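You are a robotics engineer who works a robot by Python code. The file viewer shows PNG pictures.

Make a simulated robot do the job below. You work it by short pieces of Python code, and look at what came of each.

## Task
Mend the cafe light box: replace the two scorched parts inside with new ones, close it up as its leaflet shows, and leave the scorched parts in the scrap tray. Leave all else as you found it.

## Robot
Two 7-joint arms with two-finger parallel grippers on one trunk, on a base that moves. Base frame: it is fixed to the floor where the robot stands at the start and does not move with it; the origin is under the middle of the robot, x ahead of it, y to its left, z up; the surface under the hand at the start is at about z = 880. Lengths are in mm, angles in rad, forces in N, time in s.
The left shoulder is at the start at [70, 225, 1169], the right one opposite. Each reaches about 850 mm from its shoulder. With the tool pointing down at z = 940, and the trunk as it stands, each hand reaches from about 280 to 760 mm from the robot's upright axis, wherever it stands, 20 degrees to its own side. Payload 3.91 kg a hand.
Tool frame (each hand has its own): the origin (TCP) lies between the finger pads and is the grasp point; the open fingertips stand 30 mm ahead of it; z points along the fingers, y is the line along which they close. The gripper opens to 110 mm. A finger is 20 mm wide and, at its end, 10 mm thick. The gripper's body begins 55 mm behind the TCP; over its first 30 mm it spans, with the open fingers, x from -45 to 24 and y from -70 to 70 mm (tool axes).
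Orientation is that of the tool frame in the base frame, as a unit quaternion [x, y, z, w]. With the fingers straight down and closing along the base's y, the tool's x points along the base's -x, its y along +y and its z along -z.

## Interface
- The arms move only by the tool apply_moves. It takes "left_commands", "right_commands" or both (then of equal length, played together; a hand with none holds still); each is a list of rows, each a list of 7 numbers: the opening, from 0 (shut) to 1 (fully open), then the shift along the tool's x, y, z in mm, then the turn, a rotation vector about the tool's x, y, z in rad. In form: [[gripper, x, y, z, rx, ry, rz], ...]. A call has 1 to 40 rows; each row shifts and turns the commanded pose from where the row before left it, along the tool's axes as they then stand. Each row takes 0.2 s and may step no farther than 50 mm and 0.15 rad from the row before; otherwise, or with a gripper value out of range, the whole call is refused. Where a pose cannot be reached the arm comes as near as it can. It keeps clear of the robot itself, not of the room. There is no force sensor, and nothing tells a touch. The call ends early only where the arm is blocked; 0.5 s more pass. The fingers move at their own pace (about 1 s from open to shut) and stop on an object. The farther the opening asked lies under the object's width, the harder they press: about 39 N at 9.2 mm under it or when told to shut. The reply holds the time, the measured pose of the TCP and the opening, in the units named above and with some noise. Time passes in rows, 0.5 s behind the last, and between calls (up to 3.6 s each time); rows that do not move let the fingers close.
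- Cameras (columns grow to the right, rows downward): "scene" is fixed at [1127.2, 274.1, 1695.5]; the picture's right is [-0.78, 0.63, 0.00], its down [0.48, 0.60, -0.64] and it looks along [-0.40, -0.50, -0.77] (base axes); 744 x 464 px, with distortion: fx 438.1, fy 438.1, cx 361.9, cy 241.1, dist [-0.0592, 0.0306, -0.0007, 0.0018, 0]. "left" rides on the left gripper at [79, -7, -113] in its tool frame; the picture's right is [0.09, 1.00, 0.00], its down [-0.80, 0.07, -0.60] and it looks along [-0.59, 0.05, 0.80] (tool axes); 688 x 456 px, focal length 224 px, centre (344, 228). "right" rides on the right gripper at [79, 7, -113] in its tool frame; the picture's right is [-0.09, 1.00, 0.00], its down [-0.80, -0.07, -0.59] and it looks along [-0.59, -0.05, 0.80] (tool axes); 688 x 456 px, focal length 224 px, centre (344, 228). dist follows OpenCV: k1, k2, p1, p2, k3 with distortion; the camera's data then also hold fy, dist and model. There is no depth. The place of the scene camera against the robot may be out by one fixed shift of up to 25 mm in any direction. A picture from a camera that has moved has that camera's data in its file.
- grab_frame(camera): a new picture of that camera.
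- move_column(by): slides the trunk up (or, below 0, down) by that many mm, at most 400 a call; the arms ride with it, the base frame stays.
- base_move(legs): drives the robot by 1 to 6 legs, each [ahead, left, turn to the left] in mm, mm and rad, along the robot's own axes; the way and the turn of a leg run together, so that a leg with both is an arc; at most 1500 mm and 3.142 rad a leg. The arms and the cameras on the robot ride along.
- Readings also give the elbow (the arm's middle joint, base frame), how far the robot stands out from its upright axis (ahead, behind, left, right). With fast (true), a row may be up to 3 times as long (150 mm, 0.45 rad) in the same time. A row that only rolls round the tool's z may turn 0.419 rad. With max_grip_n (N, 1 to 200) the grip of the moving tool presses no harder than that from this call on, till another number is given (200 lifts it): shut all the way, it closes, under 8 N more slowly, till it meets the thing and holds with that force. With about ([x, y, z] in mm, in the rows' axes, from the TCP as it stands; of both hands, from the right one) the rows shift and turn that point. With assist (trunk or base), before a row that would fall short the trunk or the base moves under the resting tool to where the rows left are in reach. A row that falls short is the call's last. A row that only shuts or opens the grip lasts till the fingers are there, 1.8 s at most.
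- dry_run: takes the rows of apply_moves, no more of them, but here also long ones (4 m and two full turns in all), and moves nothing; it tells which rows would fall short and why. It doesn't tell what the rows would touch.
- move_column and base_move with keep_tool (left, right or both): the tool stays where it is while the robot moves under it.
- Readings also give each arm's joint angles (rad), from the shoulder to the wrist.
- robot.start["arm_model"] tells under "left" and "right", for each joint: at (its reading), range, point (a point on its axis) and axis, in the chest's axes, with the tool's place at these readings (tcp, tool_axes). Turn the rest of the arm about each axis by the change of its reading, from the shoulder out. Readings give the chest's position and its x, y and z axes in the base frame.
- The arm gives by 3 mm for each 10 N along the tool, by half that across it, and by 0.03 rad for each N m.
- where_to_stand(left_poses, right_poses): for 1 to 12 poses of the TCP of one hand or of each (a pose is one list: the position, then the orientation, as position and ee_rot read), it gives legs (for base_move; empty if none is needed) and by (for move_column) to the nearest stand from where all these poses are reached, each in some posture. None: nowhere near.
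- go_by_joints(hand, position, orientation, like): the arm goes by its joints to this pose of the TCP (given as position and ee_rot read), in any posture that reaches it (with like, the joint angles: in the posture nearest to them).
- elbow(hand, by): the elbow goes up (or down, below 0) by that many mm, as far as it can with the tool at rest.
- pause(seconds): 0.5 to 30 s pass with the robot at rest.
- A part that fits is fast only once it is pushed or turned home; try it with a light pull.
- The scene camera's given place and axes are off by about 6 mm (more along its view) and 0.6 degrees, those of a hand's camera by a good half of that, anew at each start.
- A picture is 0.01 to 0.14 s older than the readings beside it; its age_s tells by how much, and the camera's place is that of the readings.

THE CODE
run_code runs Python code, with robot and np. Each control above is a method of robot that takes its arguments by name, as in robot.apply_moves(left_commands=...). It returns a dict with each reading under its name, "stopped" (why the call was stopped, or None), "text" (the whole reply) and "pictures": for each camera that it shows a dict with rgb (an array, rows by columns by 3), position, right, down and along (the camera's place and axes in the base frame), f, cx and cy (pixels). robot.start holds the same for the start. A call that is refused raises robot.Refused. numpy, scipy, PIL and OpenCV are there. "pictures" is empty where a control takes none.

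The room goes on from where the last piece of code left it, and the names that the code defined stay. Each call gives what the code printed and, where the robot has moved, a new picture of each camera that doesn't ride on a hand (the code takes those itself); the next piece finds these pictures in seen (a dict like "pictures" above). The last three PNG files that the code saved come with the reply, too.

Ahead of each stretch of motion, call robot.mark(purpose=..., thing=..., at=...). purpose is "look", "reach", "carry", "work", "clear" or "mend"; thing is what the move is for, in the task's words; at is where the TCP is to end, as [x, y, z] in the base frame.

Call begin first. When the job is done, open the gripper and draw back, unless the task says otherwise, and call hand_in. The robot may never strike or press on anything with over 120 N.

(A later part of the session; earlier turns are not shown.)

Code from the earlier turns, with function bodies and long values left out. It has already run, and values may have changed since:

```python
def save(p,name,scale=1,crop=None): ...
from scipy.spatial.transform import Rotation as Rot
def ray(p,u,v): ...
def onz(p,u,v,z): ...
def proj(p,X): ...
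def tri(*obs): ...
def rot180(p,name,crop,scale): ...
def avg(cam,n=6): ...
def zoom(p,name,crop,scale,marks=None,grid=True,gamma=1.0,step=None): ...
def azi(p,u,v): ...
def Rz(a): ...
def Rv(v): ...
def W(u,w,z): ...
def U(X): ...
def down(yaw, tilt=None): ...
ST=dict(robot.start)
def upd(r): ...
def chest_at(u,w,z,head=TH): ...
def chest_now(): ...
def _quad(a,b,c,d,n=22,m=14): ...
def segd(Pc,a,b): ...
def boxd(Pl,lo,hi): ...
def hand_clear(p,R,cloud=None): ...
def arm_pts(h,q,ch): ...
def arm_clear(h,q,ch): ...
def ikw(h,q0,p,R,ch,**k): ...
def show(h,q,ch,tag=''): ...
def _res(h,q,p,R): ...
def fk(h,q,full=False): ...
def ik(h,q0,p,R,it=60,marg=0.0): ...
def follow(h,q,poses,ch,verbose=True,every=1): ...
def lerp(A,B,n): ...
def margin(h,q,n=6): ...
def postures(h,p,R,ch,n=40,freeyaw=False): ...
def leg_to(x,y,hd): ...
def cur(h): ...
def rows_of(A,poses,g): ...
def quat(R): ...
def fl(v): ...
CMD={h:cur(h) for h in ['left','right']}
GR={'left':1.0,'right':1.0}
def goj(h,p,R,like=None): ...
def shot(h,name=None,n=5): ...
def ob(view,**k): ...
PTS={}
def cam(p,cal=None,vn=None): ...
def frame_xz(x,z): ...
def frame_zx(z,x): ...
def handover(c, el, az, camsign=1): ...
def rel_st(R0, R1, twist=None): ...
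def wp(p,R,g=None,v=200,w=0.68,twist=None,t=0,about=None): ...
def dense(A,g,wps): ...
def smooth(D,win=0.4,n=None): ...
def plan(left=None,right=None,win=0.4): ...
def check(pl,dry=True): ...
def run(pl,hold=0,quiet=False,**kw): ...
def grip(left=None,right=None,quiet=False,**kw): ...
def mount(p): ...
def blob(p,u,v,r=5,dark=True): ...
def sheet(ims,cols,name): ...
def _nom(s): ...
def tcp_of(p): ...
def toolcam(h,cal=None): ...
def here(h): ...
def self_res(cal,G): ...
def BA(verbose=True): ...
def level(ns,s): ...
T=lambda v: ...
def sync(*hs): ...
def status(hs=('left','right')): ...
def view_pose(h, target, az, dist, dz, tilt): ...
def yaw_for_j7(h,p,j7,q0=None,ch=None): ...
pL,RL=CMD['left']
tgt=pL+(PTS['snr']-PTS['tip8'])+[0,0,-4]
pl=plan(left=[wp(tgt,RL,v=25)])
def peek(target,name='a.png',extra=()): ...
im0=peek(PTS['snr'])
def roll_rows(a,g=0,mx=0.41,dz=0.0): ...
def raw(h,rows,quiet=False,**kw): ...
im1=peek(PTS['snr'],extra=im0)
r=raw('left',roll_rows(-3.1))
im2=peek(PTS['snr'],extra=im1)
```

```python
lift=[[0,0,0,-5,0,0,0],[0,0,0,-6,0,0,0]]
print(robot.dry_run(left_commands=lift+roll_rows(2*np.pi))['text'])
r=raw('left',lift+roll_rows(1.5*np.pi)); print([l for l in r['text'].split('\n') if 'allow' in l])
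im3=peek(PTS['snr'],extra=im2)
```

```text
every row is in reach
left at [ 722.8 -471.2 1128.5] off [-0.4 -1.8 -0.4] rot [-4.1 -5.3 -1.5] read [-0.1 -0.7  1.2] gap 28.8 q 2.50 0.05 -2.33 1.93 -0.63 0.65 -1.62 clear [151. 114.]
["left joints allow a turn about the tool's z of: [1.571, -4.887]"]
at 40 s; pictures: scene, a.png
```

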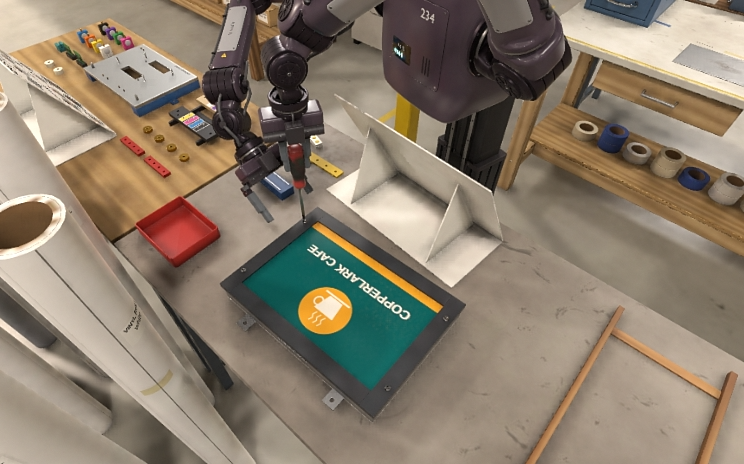

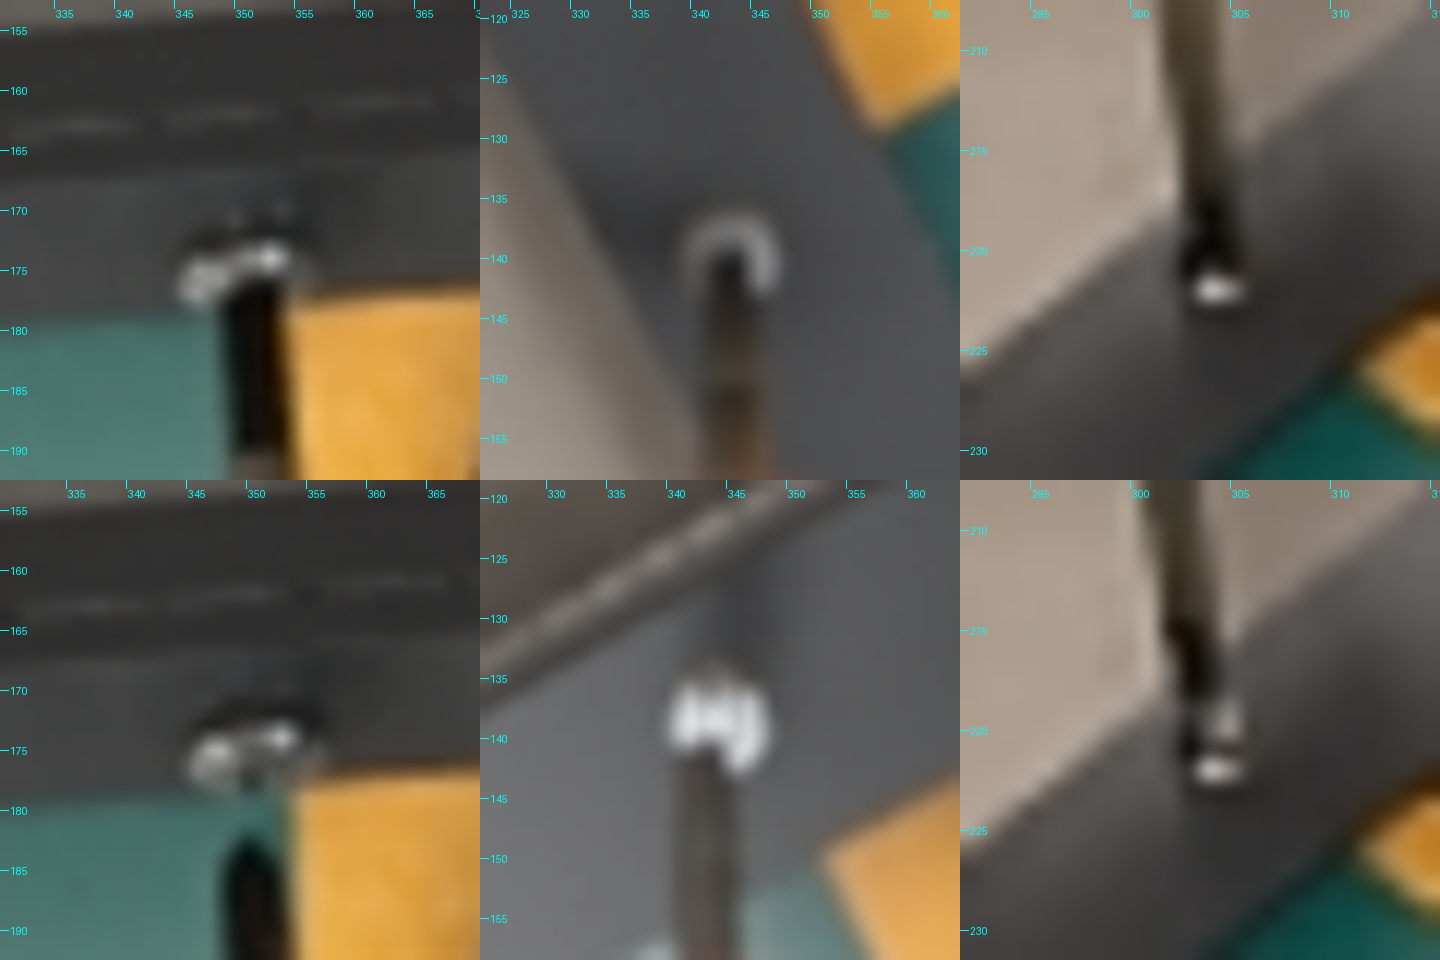

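```python
TIP=np.array([0.2,-0.1,181.4])
def tipnow():
    p,R=here('left'); return p+R@TIP
def upright(R):
    sw,_=rel_st(R,down(0)); return Rv(sw)@R
def engage_rows(xy,zc,zmid):
    sync('left'); p,R=CMD['left']; Ru=upright(R); t=p+R@TIP
    at=lambda z:(np.array([xy[0],xy[1],z])-Ru@TIP,Ru)
    return rows_of((p,R),[at(min(t[2],zmid)),at((min(t[2],zmid)+zc)/2),at(zc)],0)
LOG=[]
def stroke(xy,zseat,a,pre=2.5,pitch=1.6,tag=''):
    rows=engage_rows(xy,zseat-pre,zseat+5)+roll_rows(a,dz=a/(2*np.pi)*pitch)
    r=raw('left',rows,quiet=True); t=tipnow(); p,R=here('left'); lag=Rot.from_matrix(CMD['left'][1].T@R).as_rotvec()[2]
    print(tag,'tip',U(t).round(2).tolist(),'defl %.1f'%(p[2]-CMD['left'][0][2]),'twist lag %.3f'%lag,'j7',ST['left_joint angles'][6],[l.split(':')[1] for l in r['text'].split('\n') if 'left joints allow' in l])
    LOG.append((tag,t,lag)); return t
def rewind(a,up=10):
    r=raw('left',[[0,0,0,-up/2,0,0,0],[0,0,0,-up/2,0,0,0]]+roll_rows(a),quiet=True); return r
XY={'nr':W(722.4,-469.0,0)[:2]}
t=stroke(XY['nr'],939.3,-1.5*np.pi,tag='nr2')
im4=peek(PTS['snr'],extra=im3)
```

```text
nr2 tip [722.11, -469.79, 940.08] defl 2.1 twist lag -0.002 j7 2.822 [' [6.283, -0.175]']
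at 43 s; pictures: scene, a.png
```

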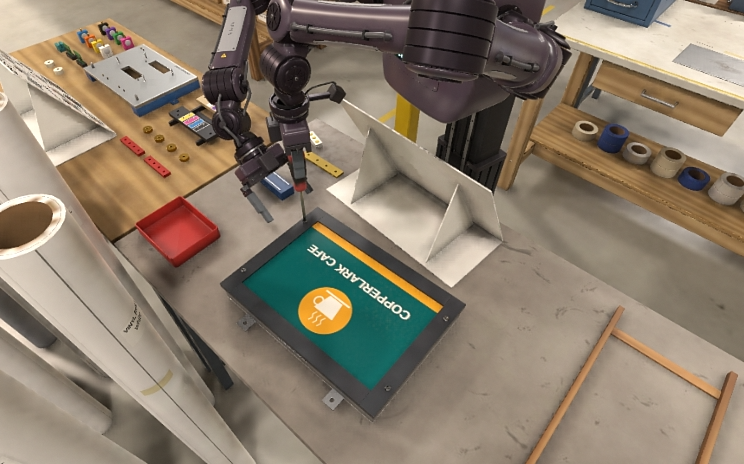

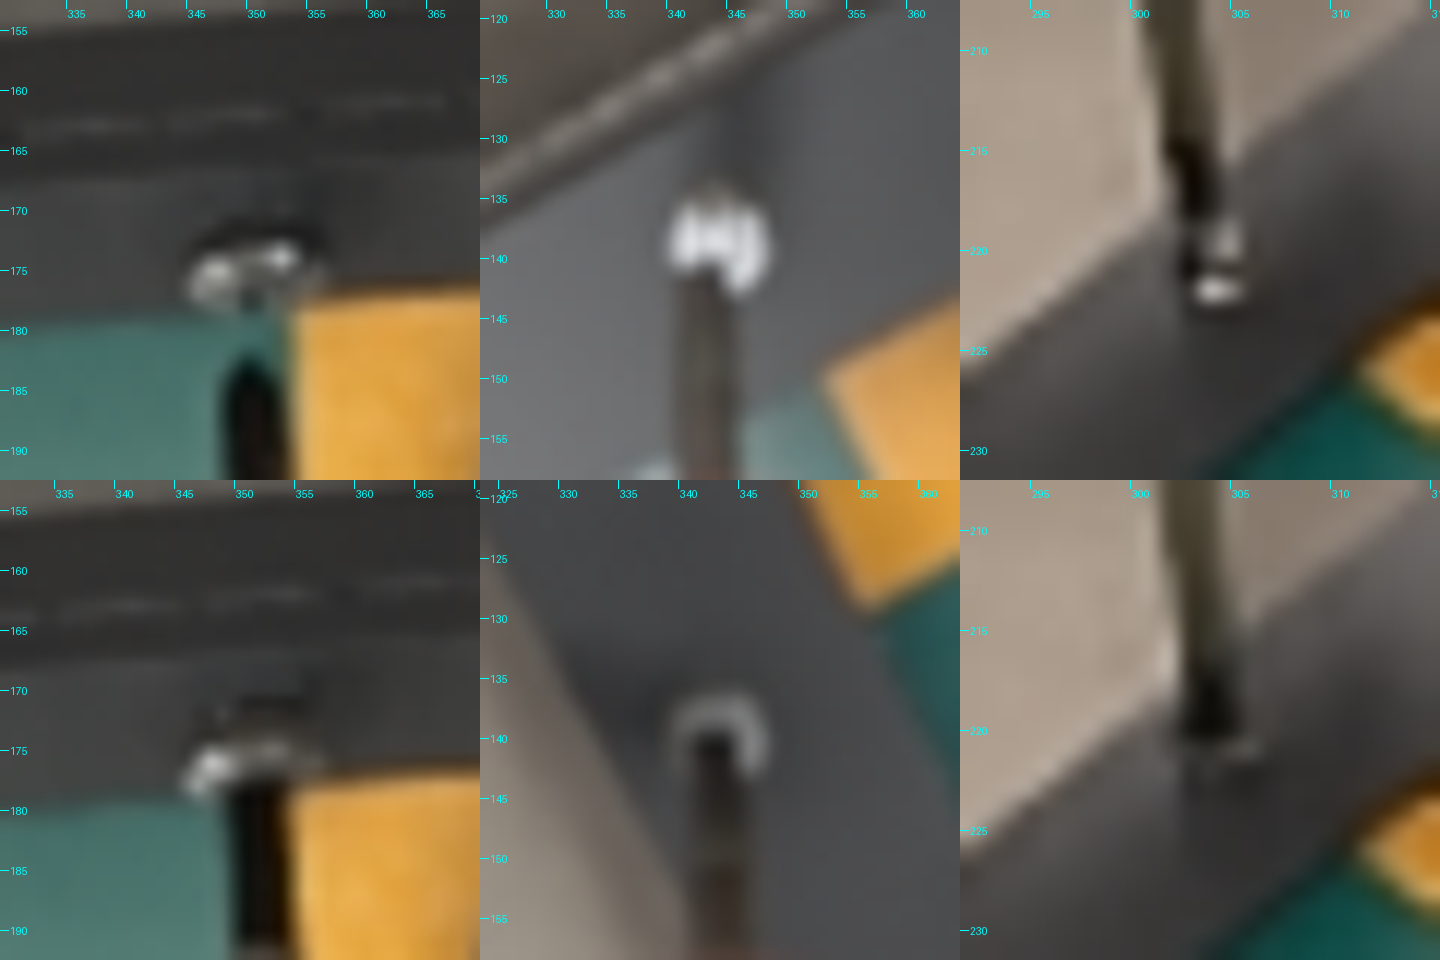

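```python
rewind(1.5*np.pi)
im5=peek(PTS['snr'],extra=im4)
```

```text
at 47 s; pictures: scene, a.png
```

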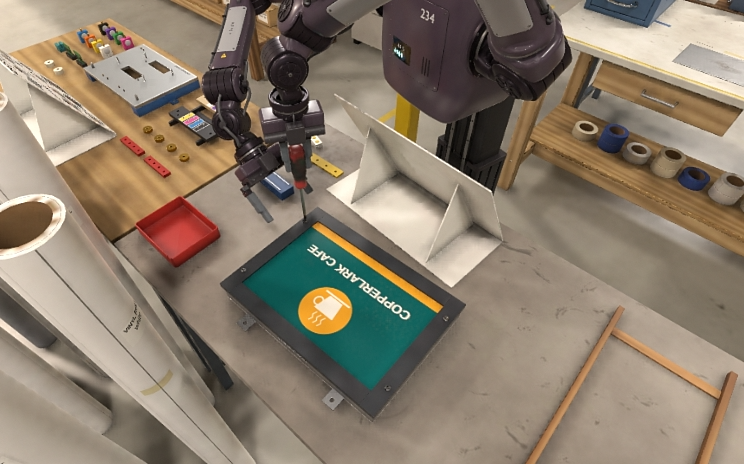

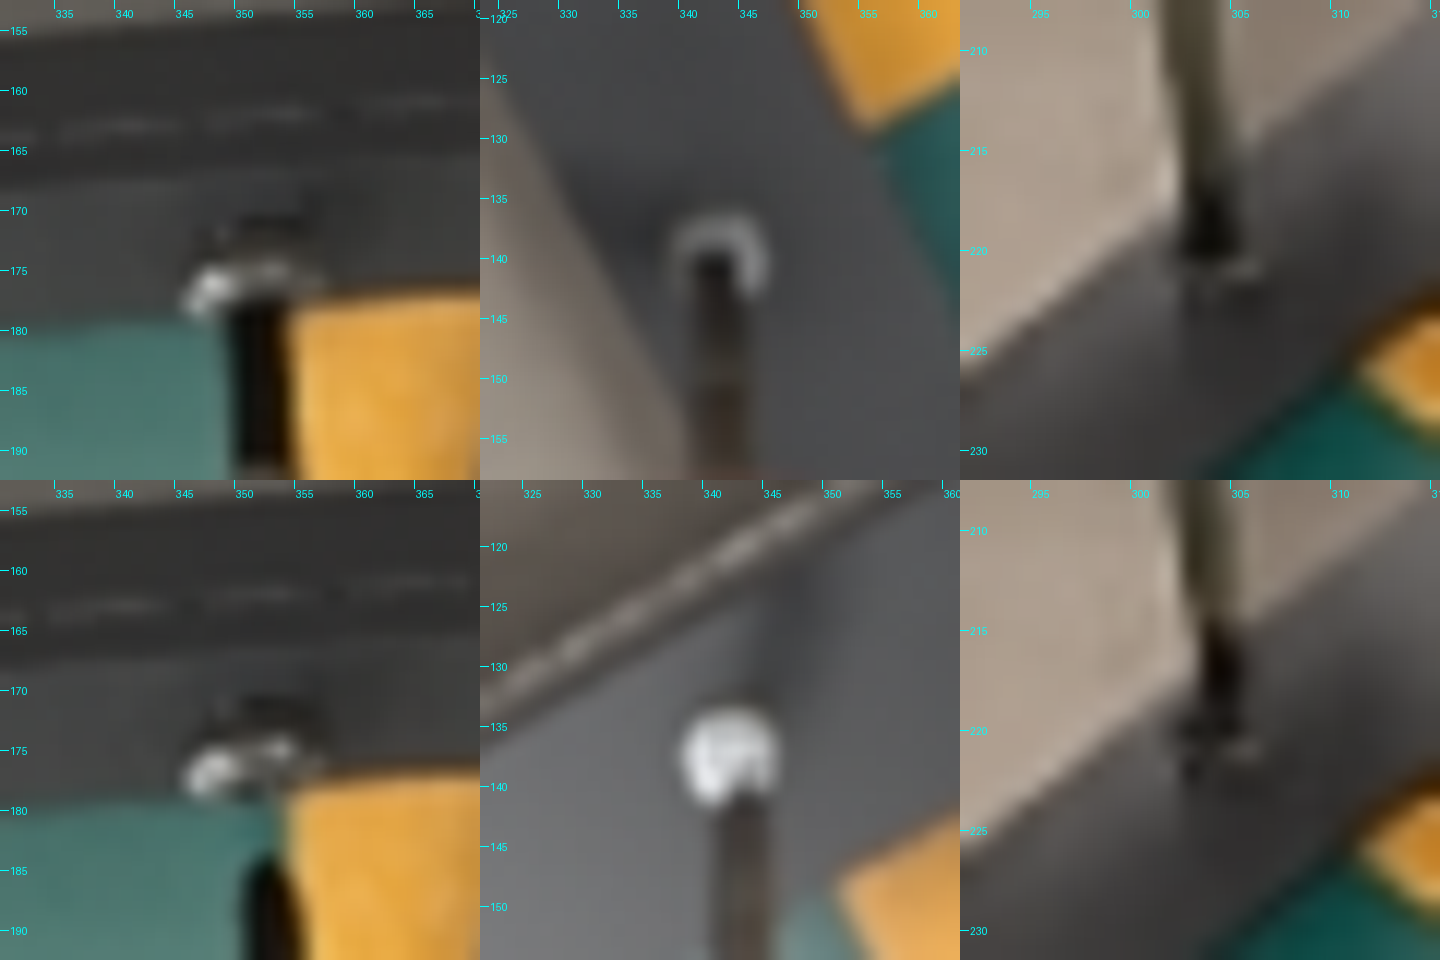

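```python
print(U(tipnow()))
t=stroke(XY['nr'],940.1,-1.5*np.pi,pitch=1.2,tag='nr3')
im6=peek(PTS['snr'],extra=im5)
```

```text
[ 722.3 -466.6  948.6]
nr3 tip [721.5, -468.74, 940.87] defl 2.4 twist lag 0.003 j7 2.819 [' [6.283, -0.175]']
at 51 s; pictures: scene, a.png
```

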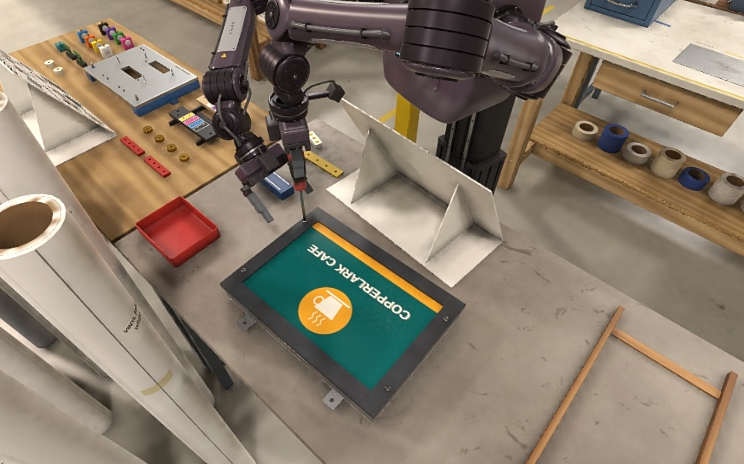

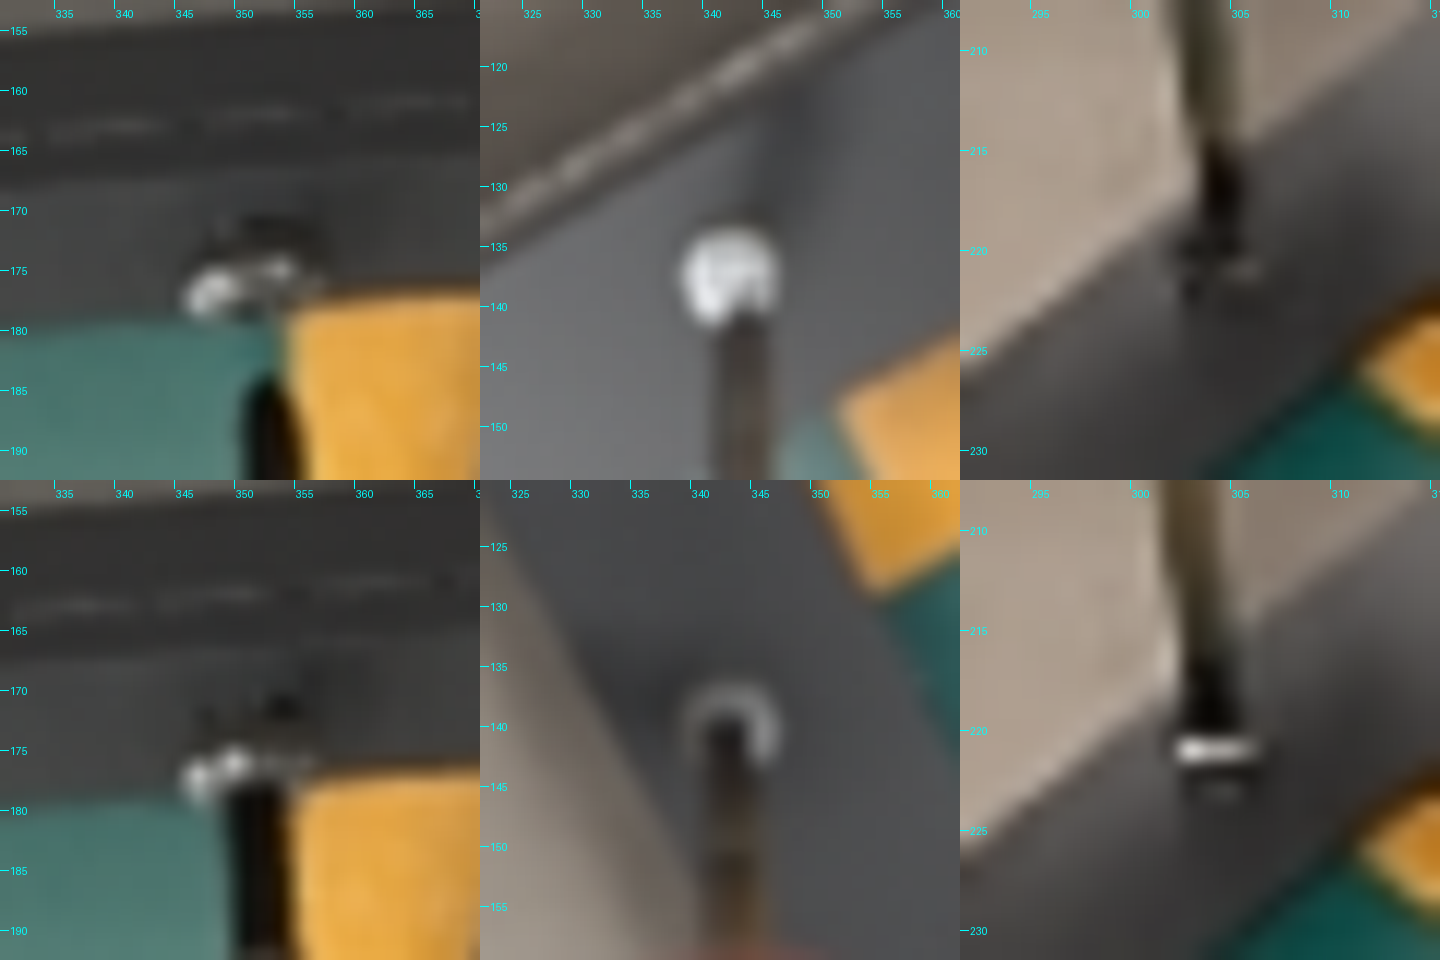

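```python
rewind(1.5*np.pi)
im7=peek(PTS['snr'],extra=im6); print(U(tipnow()))
```

```text
[ 720.9 -469.   948.6]
at 54 s; pictures: scene, a.png
```

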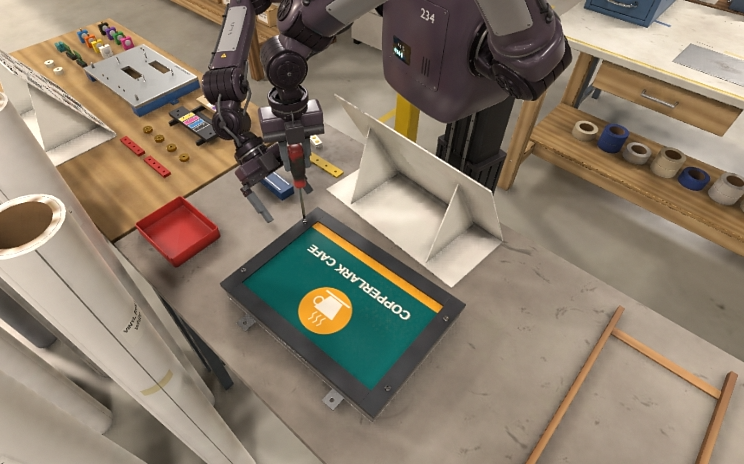

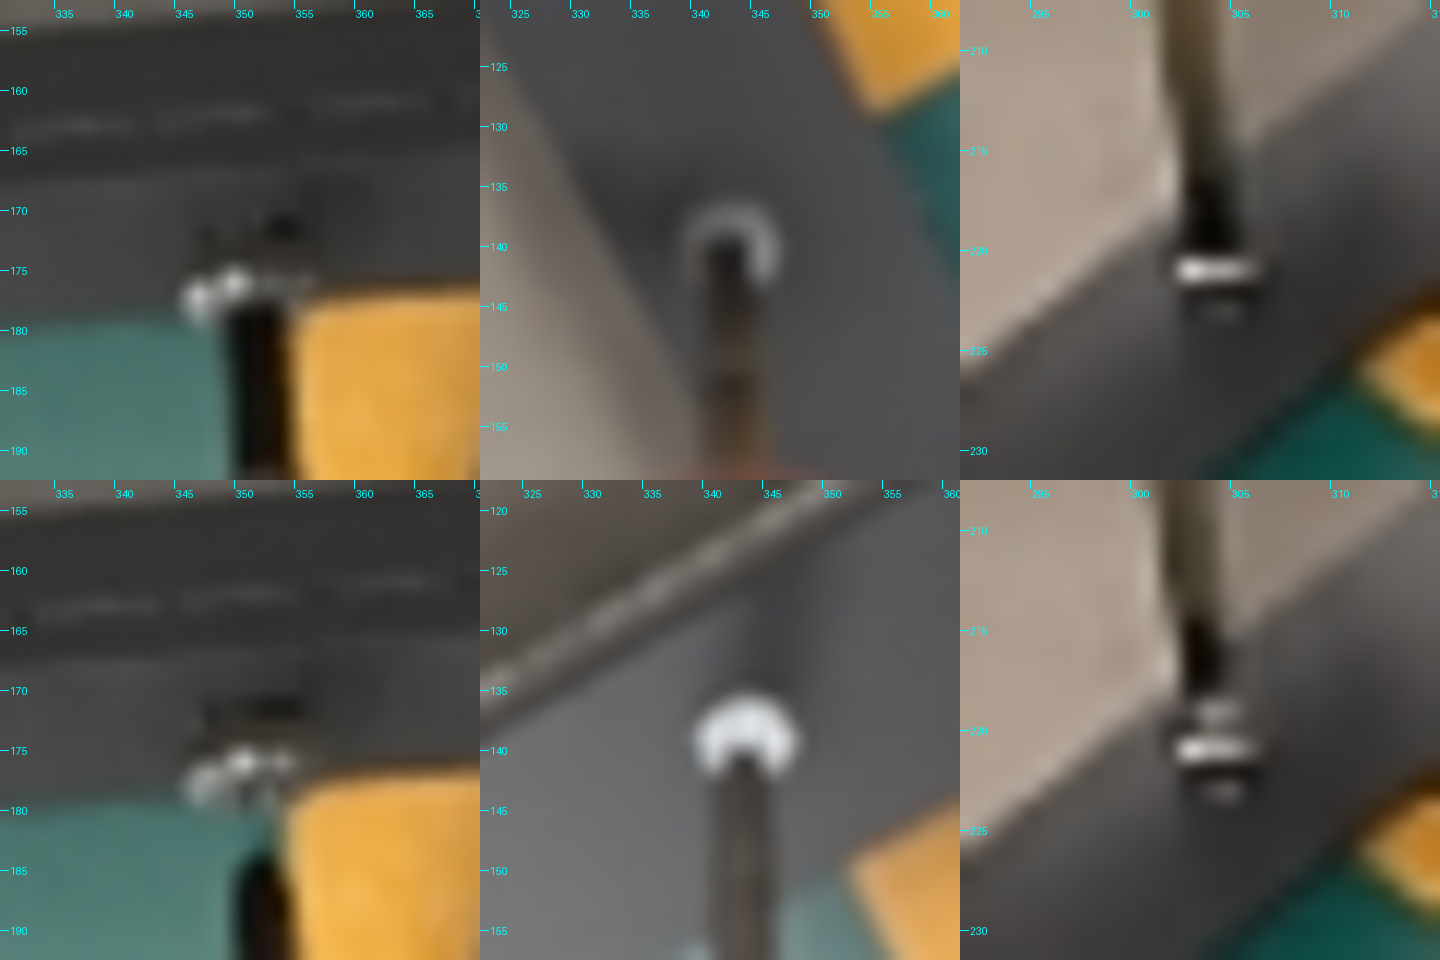

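```python
t=stroke(XY['nr'],940.9,-1.5*np.pi,pitch=1.0,tag='nr4')
im8=peek(PTS['snr'],extra=im7)
```

```text
nr4 tip [721.59, -469.24, 942.3] defl 3.1 twist lag 0.005 j7 2.82 [' [6.283, -0.175]']
at 58 s; pictures: scene, a.png
```

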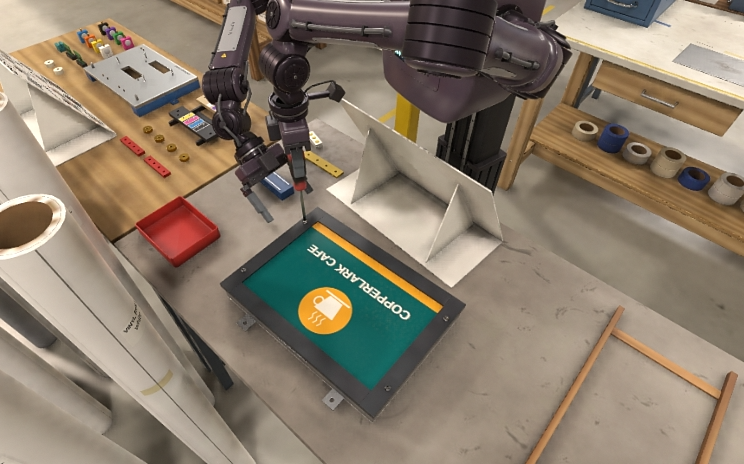

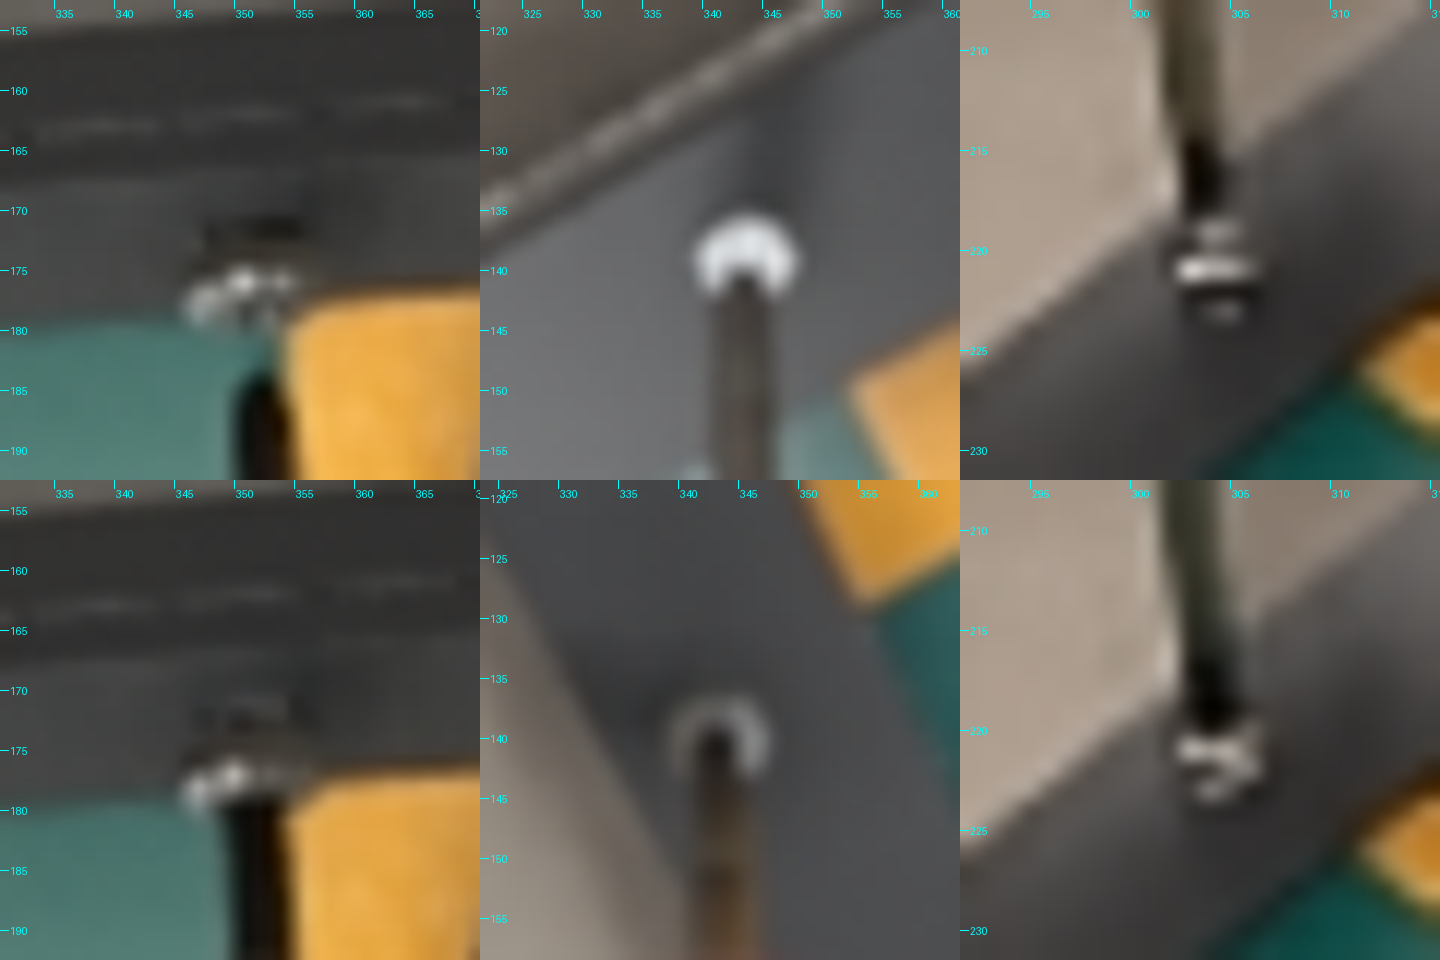

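```python
rewind(1.5*np.pi,up=11)
im9=peek(PTS['snr'],extra=im8); print(U(tipnow()))
```

```text
[ 721.3 -470.6  949.7]
at 61 s; pictures: scene, a.png
```

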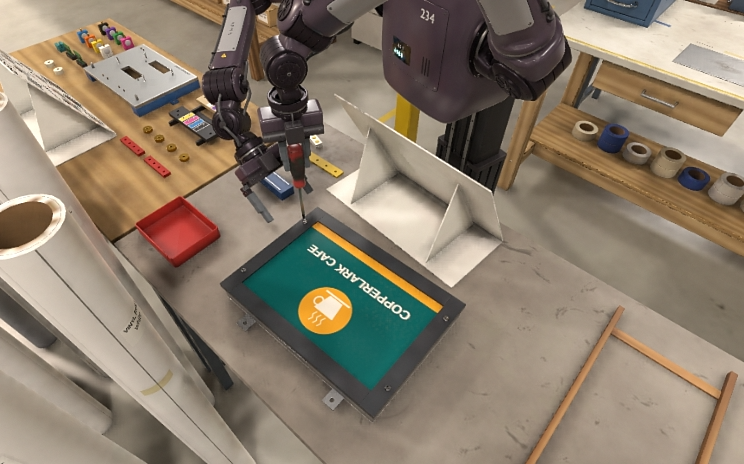

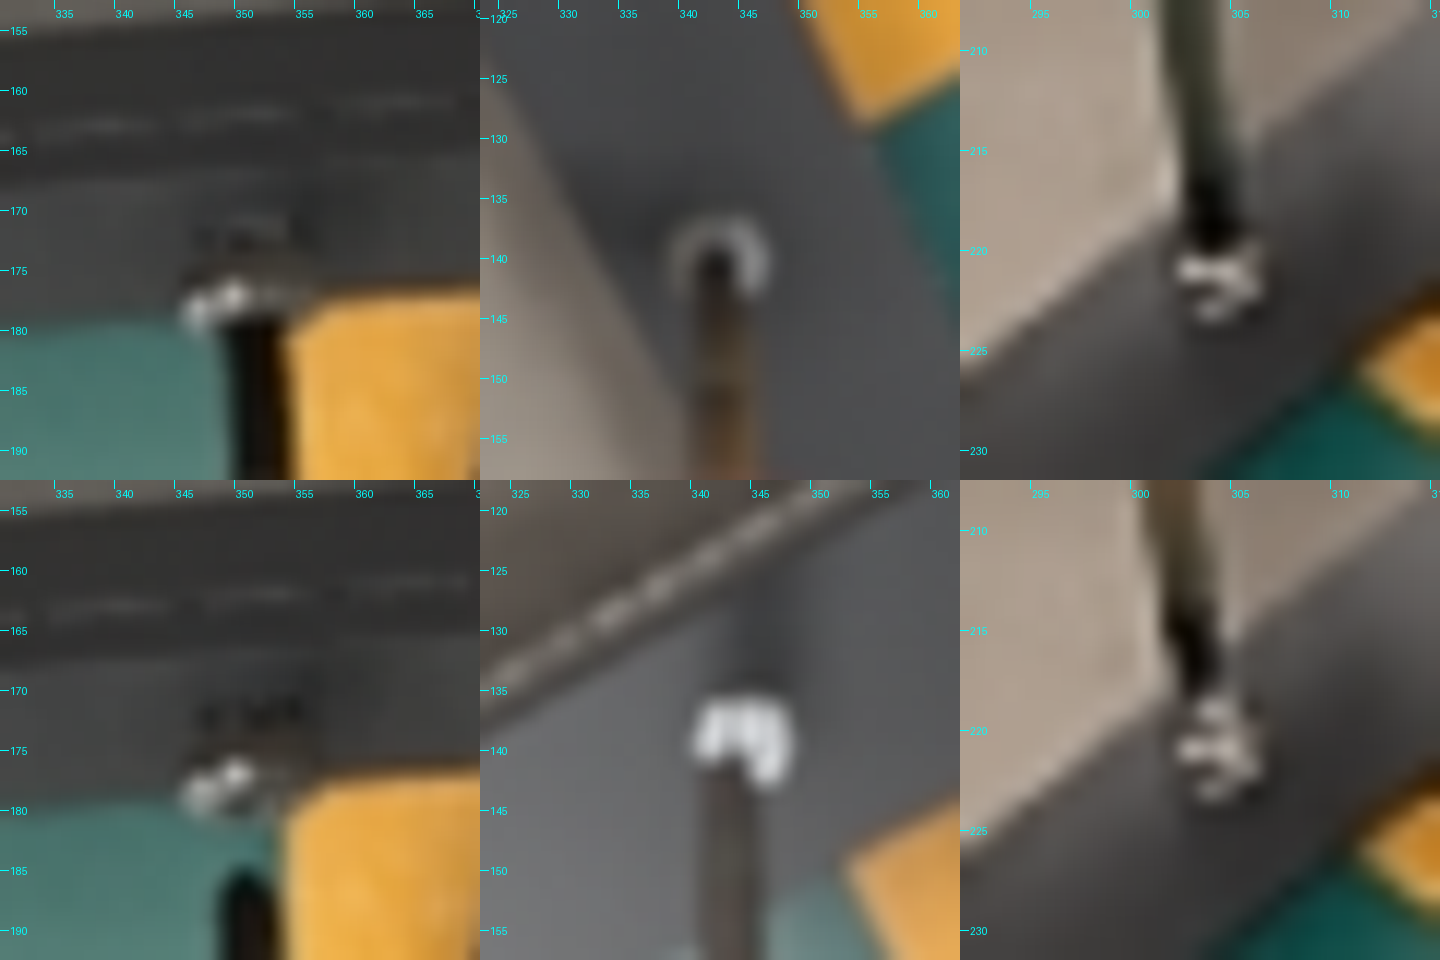

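```python
t=stroke(XY['nr'],942.1,-1.5*np.pi,pitch=1.0,tag='nr5')
im10=peek(PTS['snr'],extra=im9)
```

```text
nr5 tip [721.76, -469.36, 941.79] defl 1.4 twist lag 0.006 j7 2.819 [' [6.283, -0.175]']
at 65 s; pictures: scene, a.png
```

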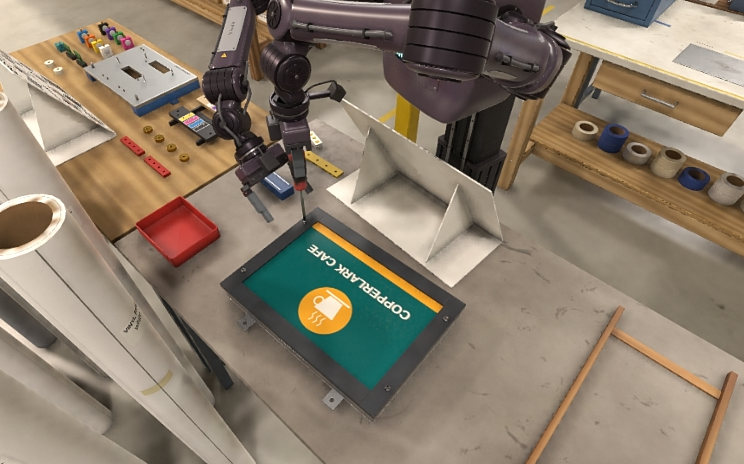

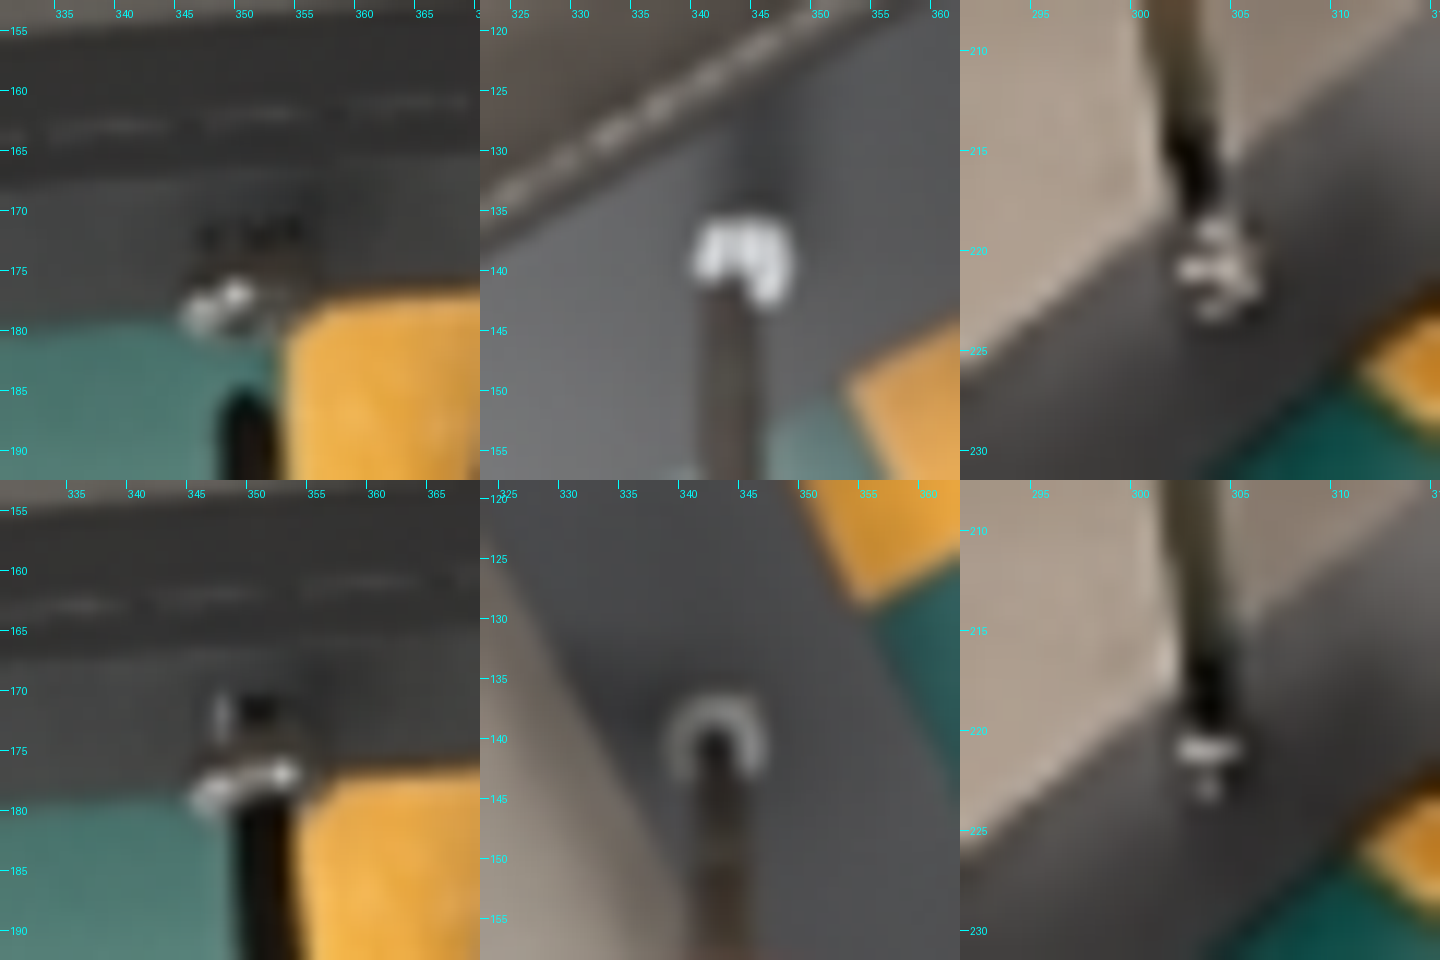

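```python
robot.mark(purpose='clear',thing='near right screw',at=fl(CMD['left'][0]+[0,0,20]))
r=raw('left',[[0,0,0,-4,0,0,0],[0,0,0,-7,0,0,0],[0,0,0,-9,0,0,0]])
im11=peek(PTS['snr']+[0,0,10],extra=im10); print(U(tipnow()))
```

```text
left at [ 723.5 -467.8 1142. ] off [1.1 1.  0.3] rot [ 3.9 -5.4 -4.1] read [0.3 0.1 1.5] gap 28.8 q 2.12 0.27 -1.87 1.84 -1.29 0.46 2.82 clear [149. 122.]
[ 724.2 -467.1  960.6]
at 66 s; pictures: scene, a.png
```

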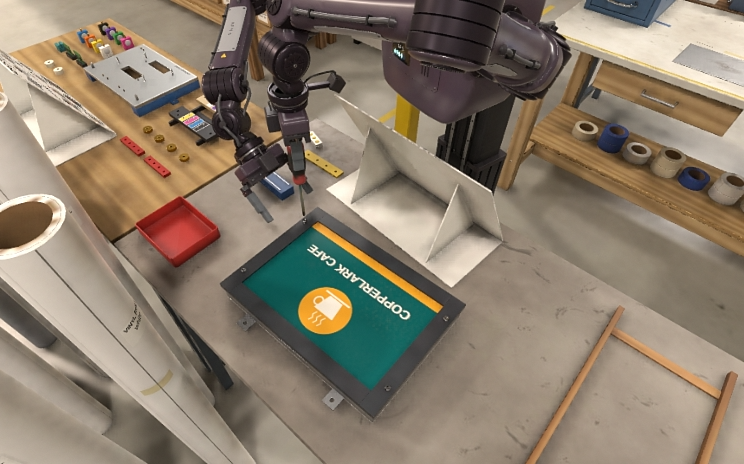

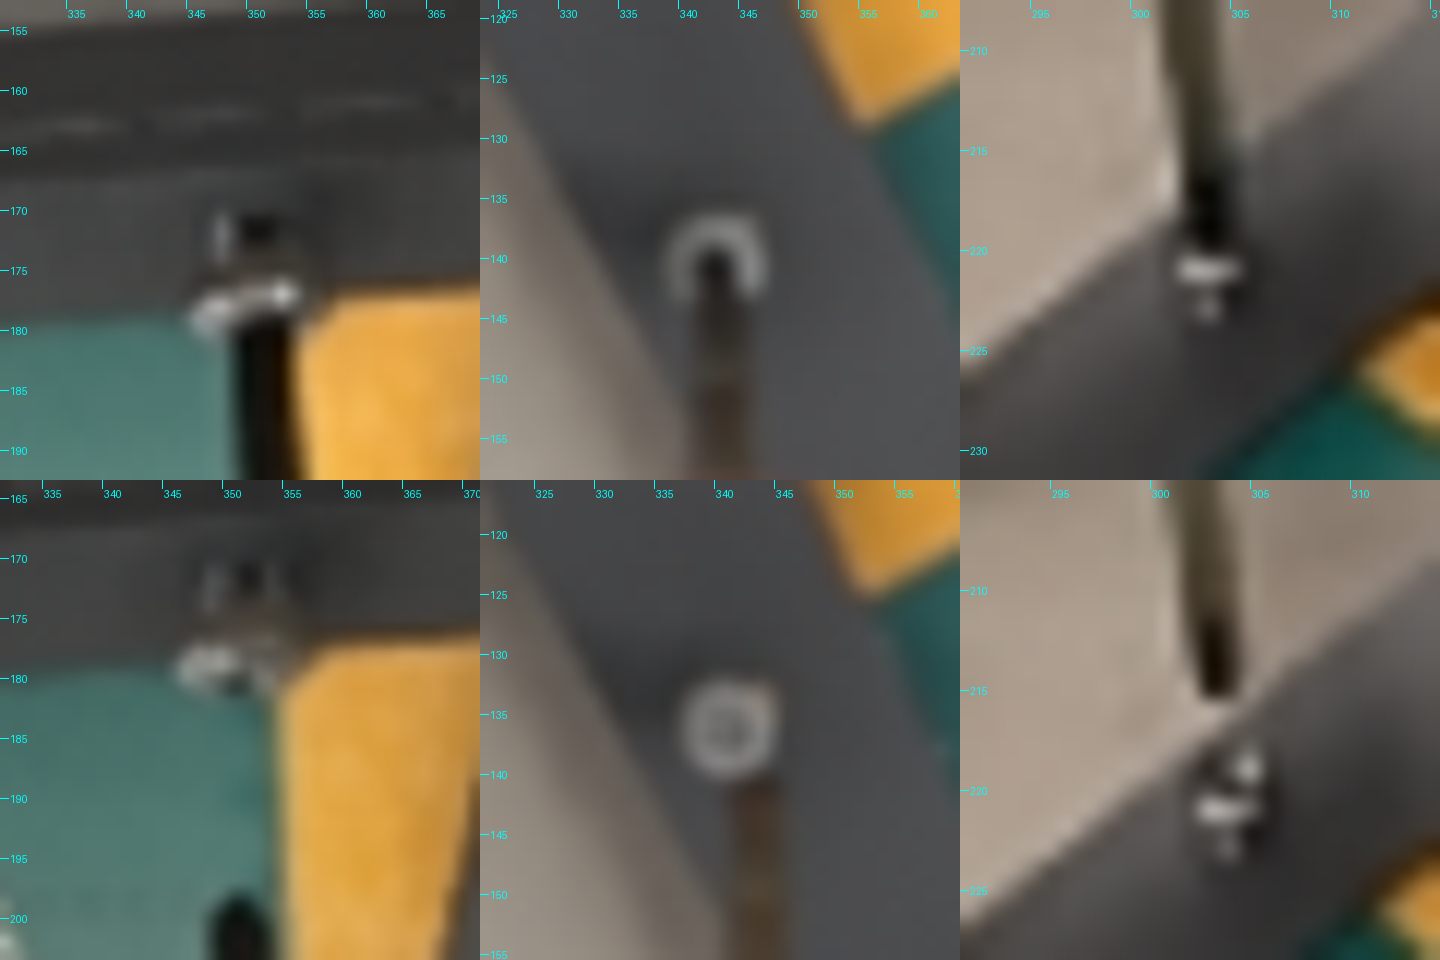

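```python
def allow(r,h='left'):
    import re,json
    m=re.search(h+r" joints allow a turn about the tool's z of: (\[.*?\])",r['text']); return json.loads(m.group(1)) if m else None
def hop(xy,z,j7,zup=None,go=True):
    sync('left'); p,R=CMD['left']; tgt=np.array([xy[0],xy[1],z])
    Rl,tw=yaw_for_j7('left',tgt+[0,0,TIP[2]],j7); wps=[]
    if zup is not None:
        t=p+R@TIP; wps.append(wp(p+[0,0,zup-t[2]],R,v=60))
        wps.append(wp(np.array([xy[0],xy[1],zup])-Rl@TIP,Rl,twist=tw,w=1.9,v=160))
        wps.append(wp(tgt-Rl@TIP,Rl,v=50))
    else: wps.append(wp(tgt-Rl@TIP,Rl,twist=tw,w=1.9,v=160))
    pl=plan(left=wps); check(pl,dry=False)
    print(robot.dry_run(left_commands=rows_of(CMD['left'],pl['left'][0],0))['text'])
    if go:
        r=run(pl,fast=True); print('tip',U(tipnow()),allow(r))
    return pl
XY['fr']=W(900.6,-466.8,0)[:2]; XY['nl']=W(716.9,-88.6,0)[:2]; XY['fl']=W(895.4,-86.0,0)[:2]
robot.mark(purpose='reach',thing='far right screw',at=fl(np.r_[XY['fr'],952+181]))
hop(XY['fr'],953,-2.85)
def peek(target,name='a.png',extra=(),cams=('right','left','scene')):
    ims=[]
    for c in cams:
        p=shot(c,None,6); r,s=(12,20) if c=='scene' else (20,12)
        u,v=proj(cam(p),target); m=proj(cam(p),target); u,v=int(u),int(v); ims.append(zoom(p,None,(u-r,v-r,u+r,v+r),s,[m],step=5))
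    if name: sheet(list(extra)+ims,len(cams),name)
    return ims
im0=peek(np.r_[XY['fr'],940.4])
```

```text
left n=16 err [0. 0.] minclear [148.6 123.8]  2.24 -0.05 -2.57  1.28 -0.71  0.90 -2.47 elbow [ 676. -262. 1490.] clear arm 150 hand 278
every row is in reach
left at [ 899.9 -468.2 1135.1] off [-0.8 -1.6  0.7] rot [-3.   3.6  1. ] read [ 1.3 -0.6  0.5] gap 28.8 q 2.15 0.02 -2.38 1.21 -1.00 0.81 -2.68 clear [152. 280.]
tip [ 899.2 -468.9  953.7] [0.524, -5.934]
at 69 s; pictures: scene, a.png
```

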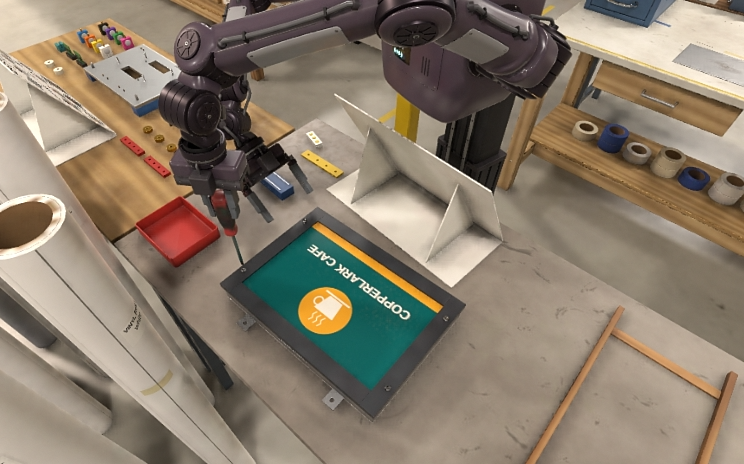

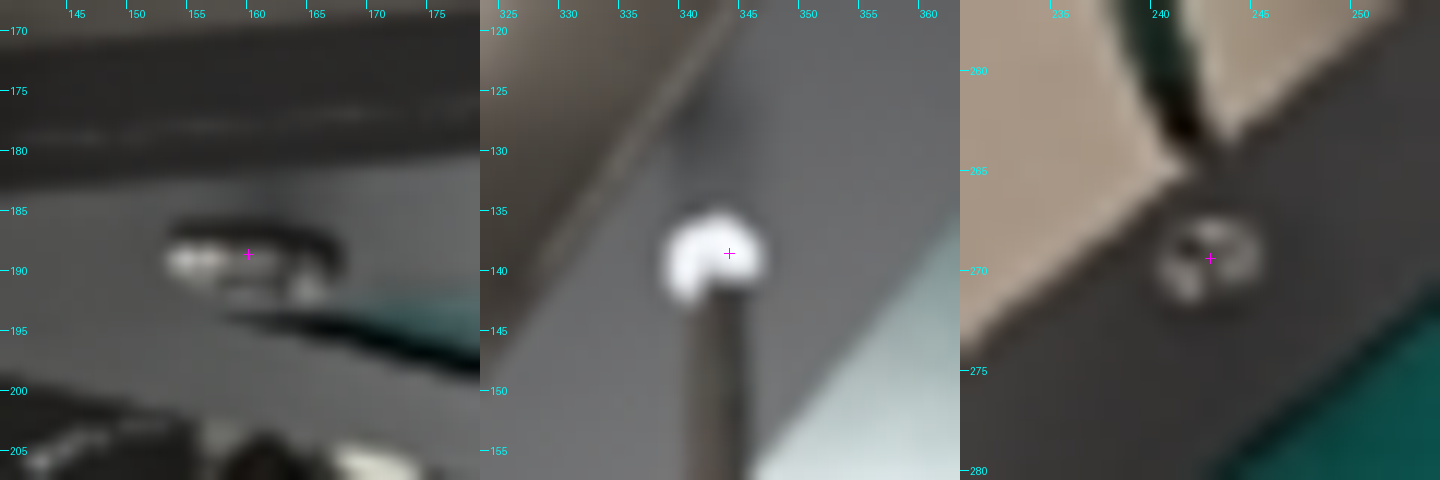

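```python
print(proj(toolcam('left'),TIP))
def aim(u,v,z=940.4):
    p=shot('left',None,1); X=onz(cam(p),u,v,z); print('aim',U(X)); return X[:2]
XY['fr']=aim(342.95,139.35)
robot.mark(purpose='work',thing='undo the far right screw',at=fl(np.r_[XY['fr'],937+181]))
t=stroke(XY['fr'],938.0,-5.75,pitch=1.25,tag='fr1')
im1=peek(np.r_[XY['fr'],941.5],extra=im0)
print(robot.dry_run(left_commands=[[0,0,0,-10,0,0,0]]+roll_rows(2*np.pi))['text'])
```

```text
[343.7 139.4]
aim [ 902.4 -467.6  940.4]
fr1 tip [901.11, -466.68, 938.96] defl 2.3 twist lag 0.003 j7 2.829 [' [6.109, -0.175]']
every row is in reach
at 73 s; pictures: scene, a.png
```

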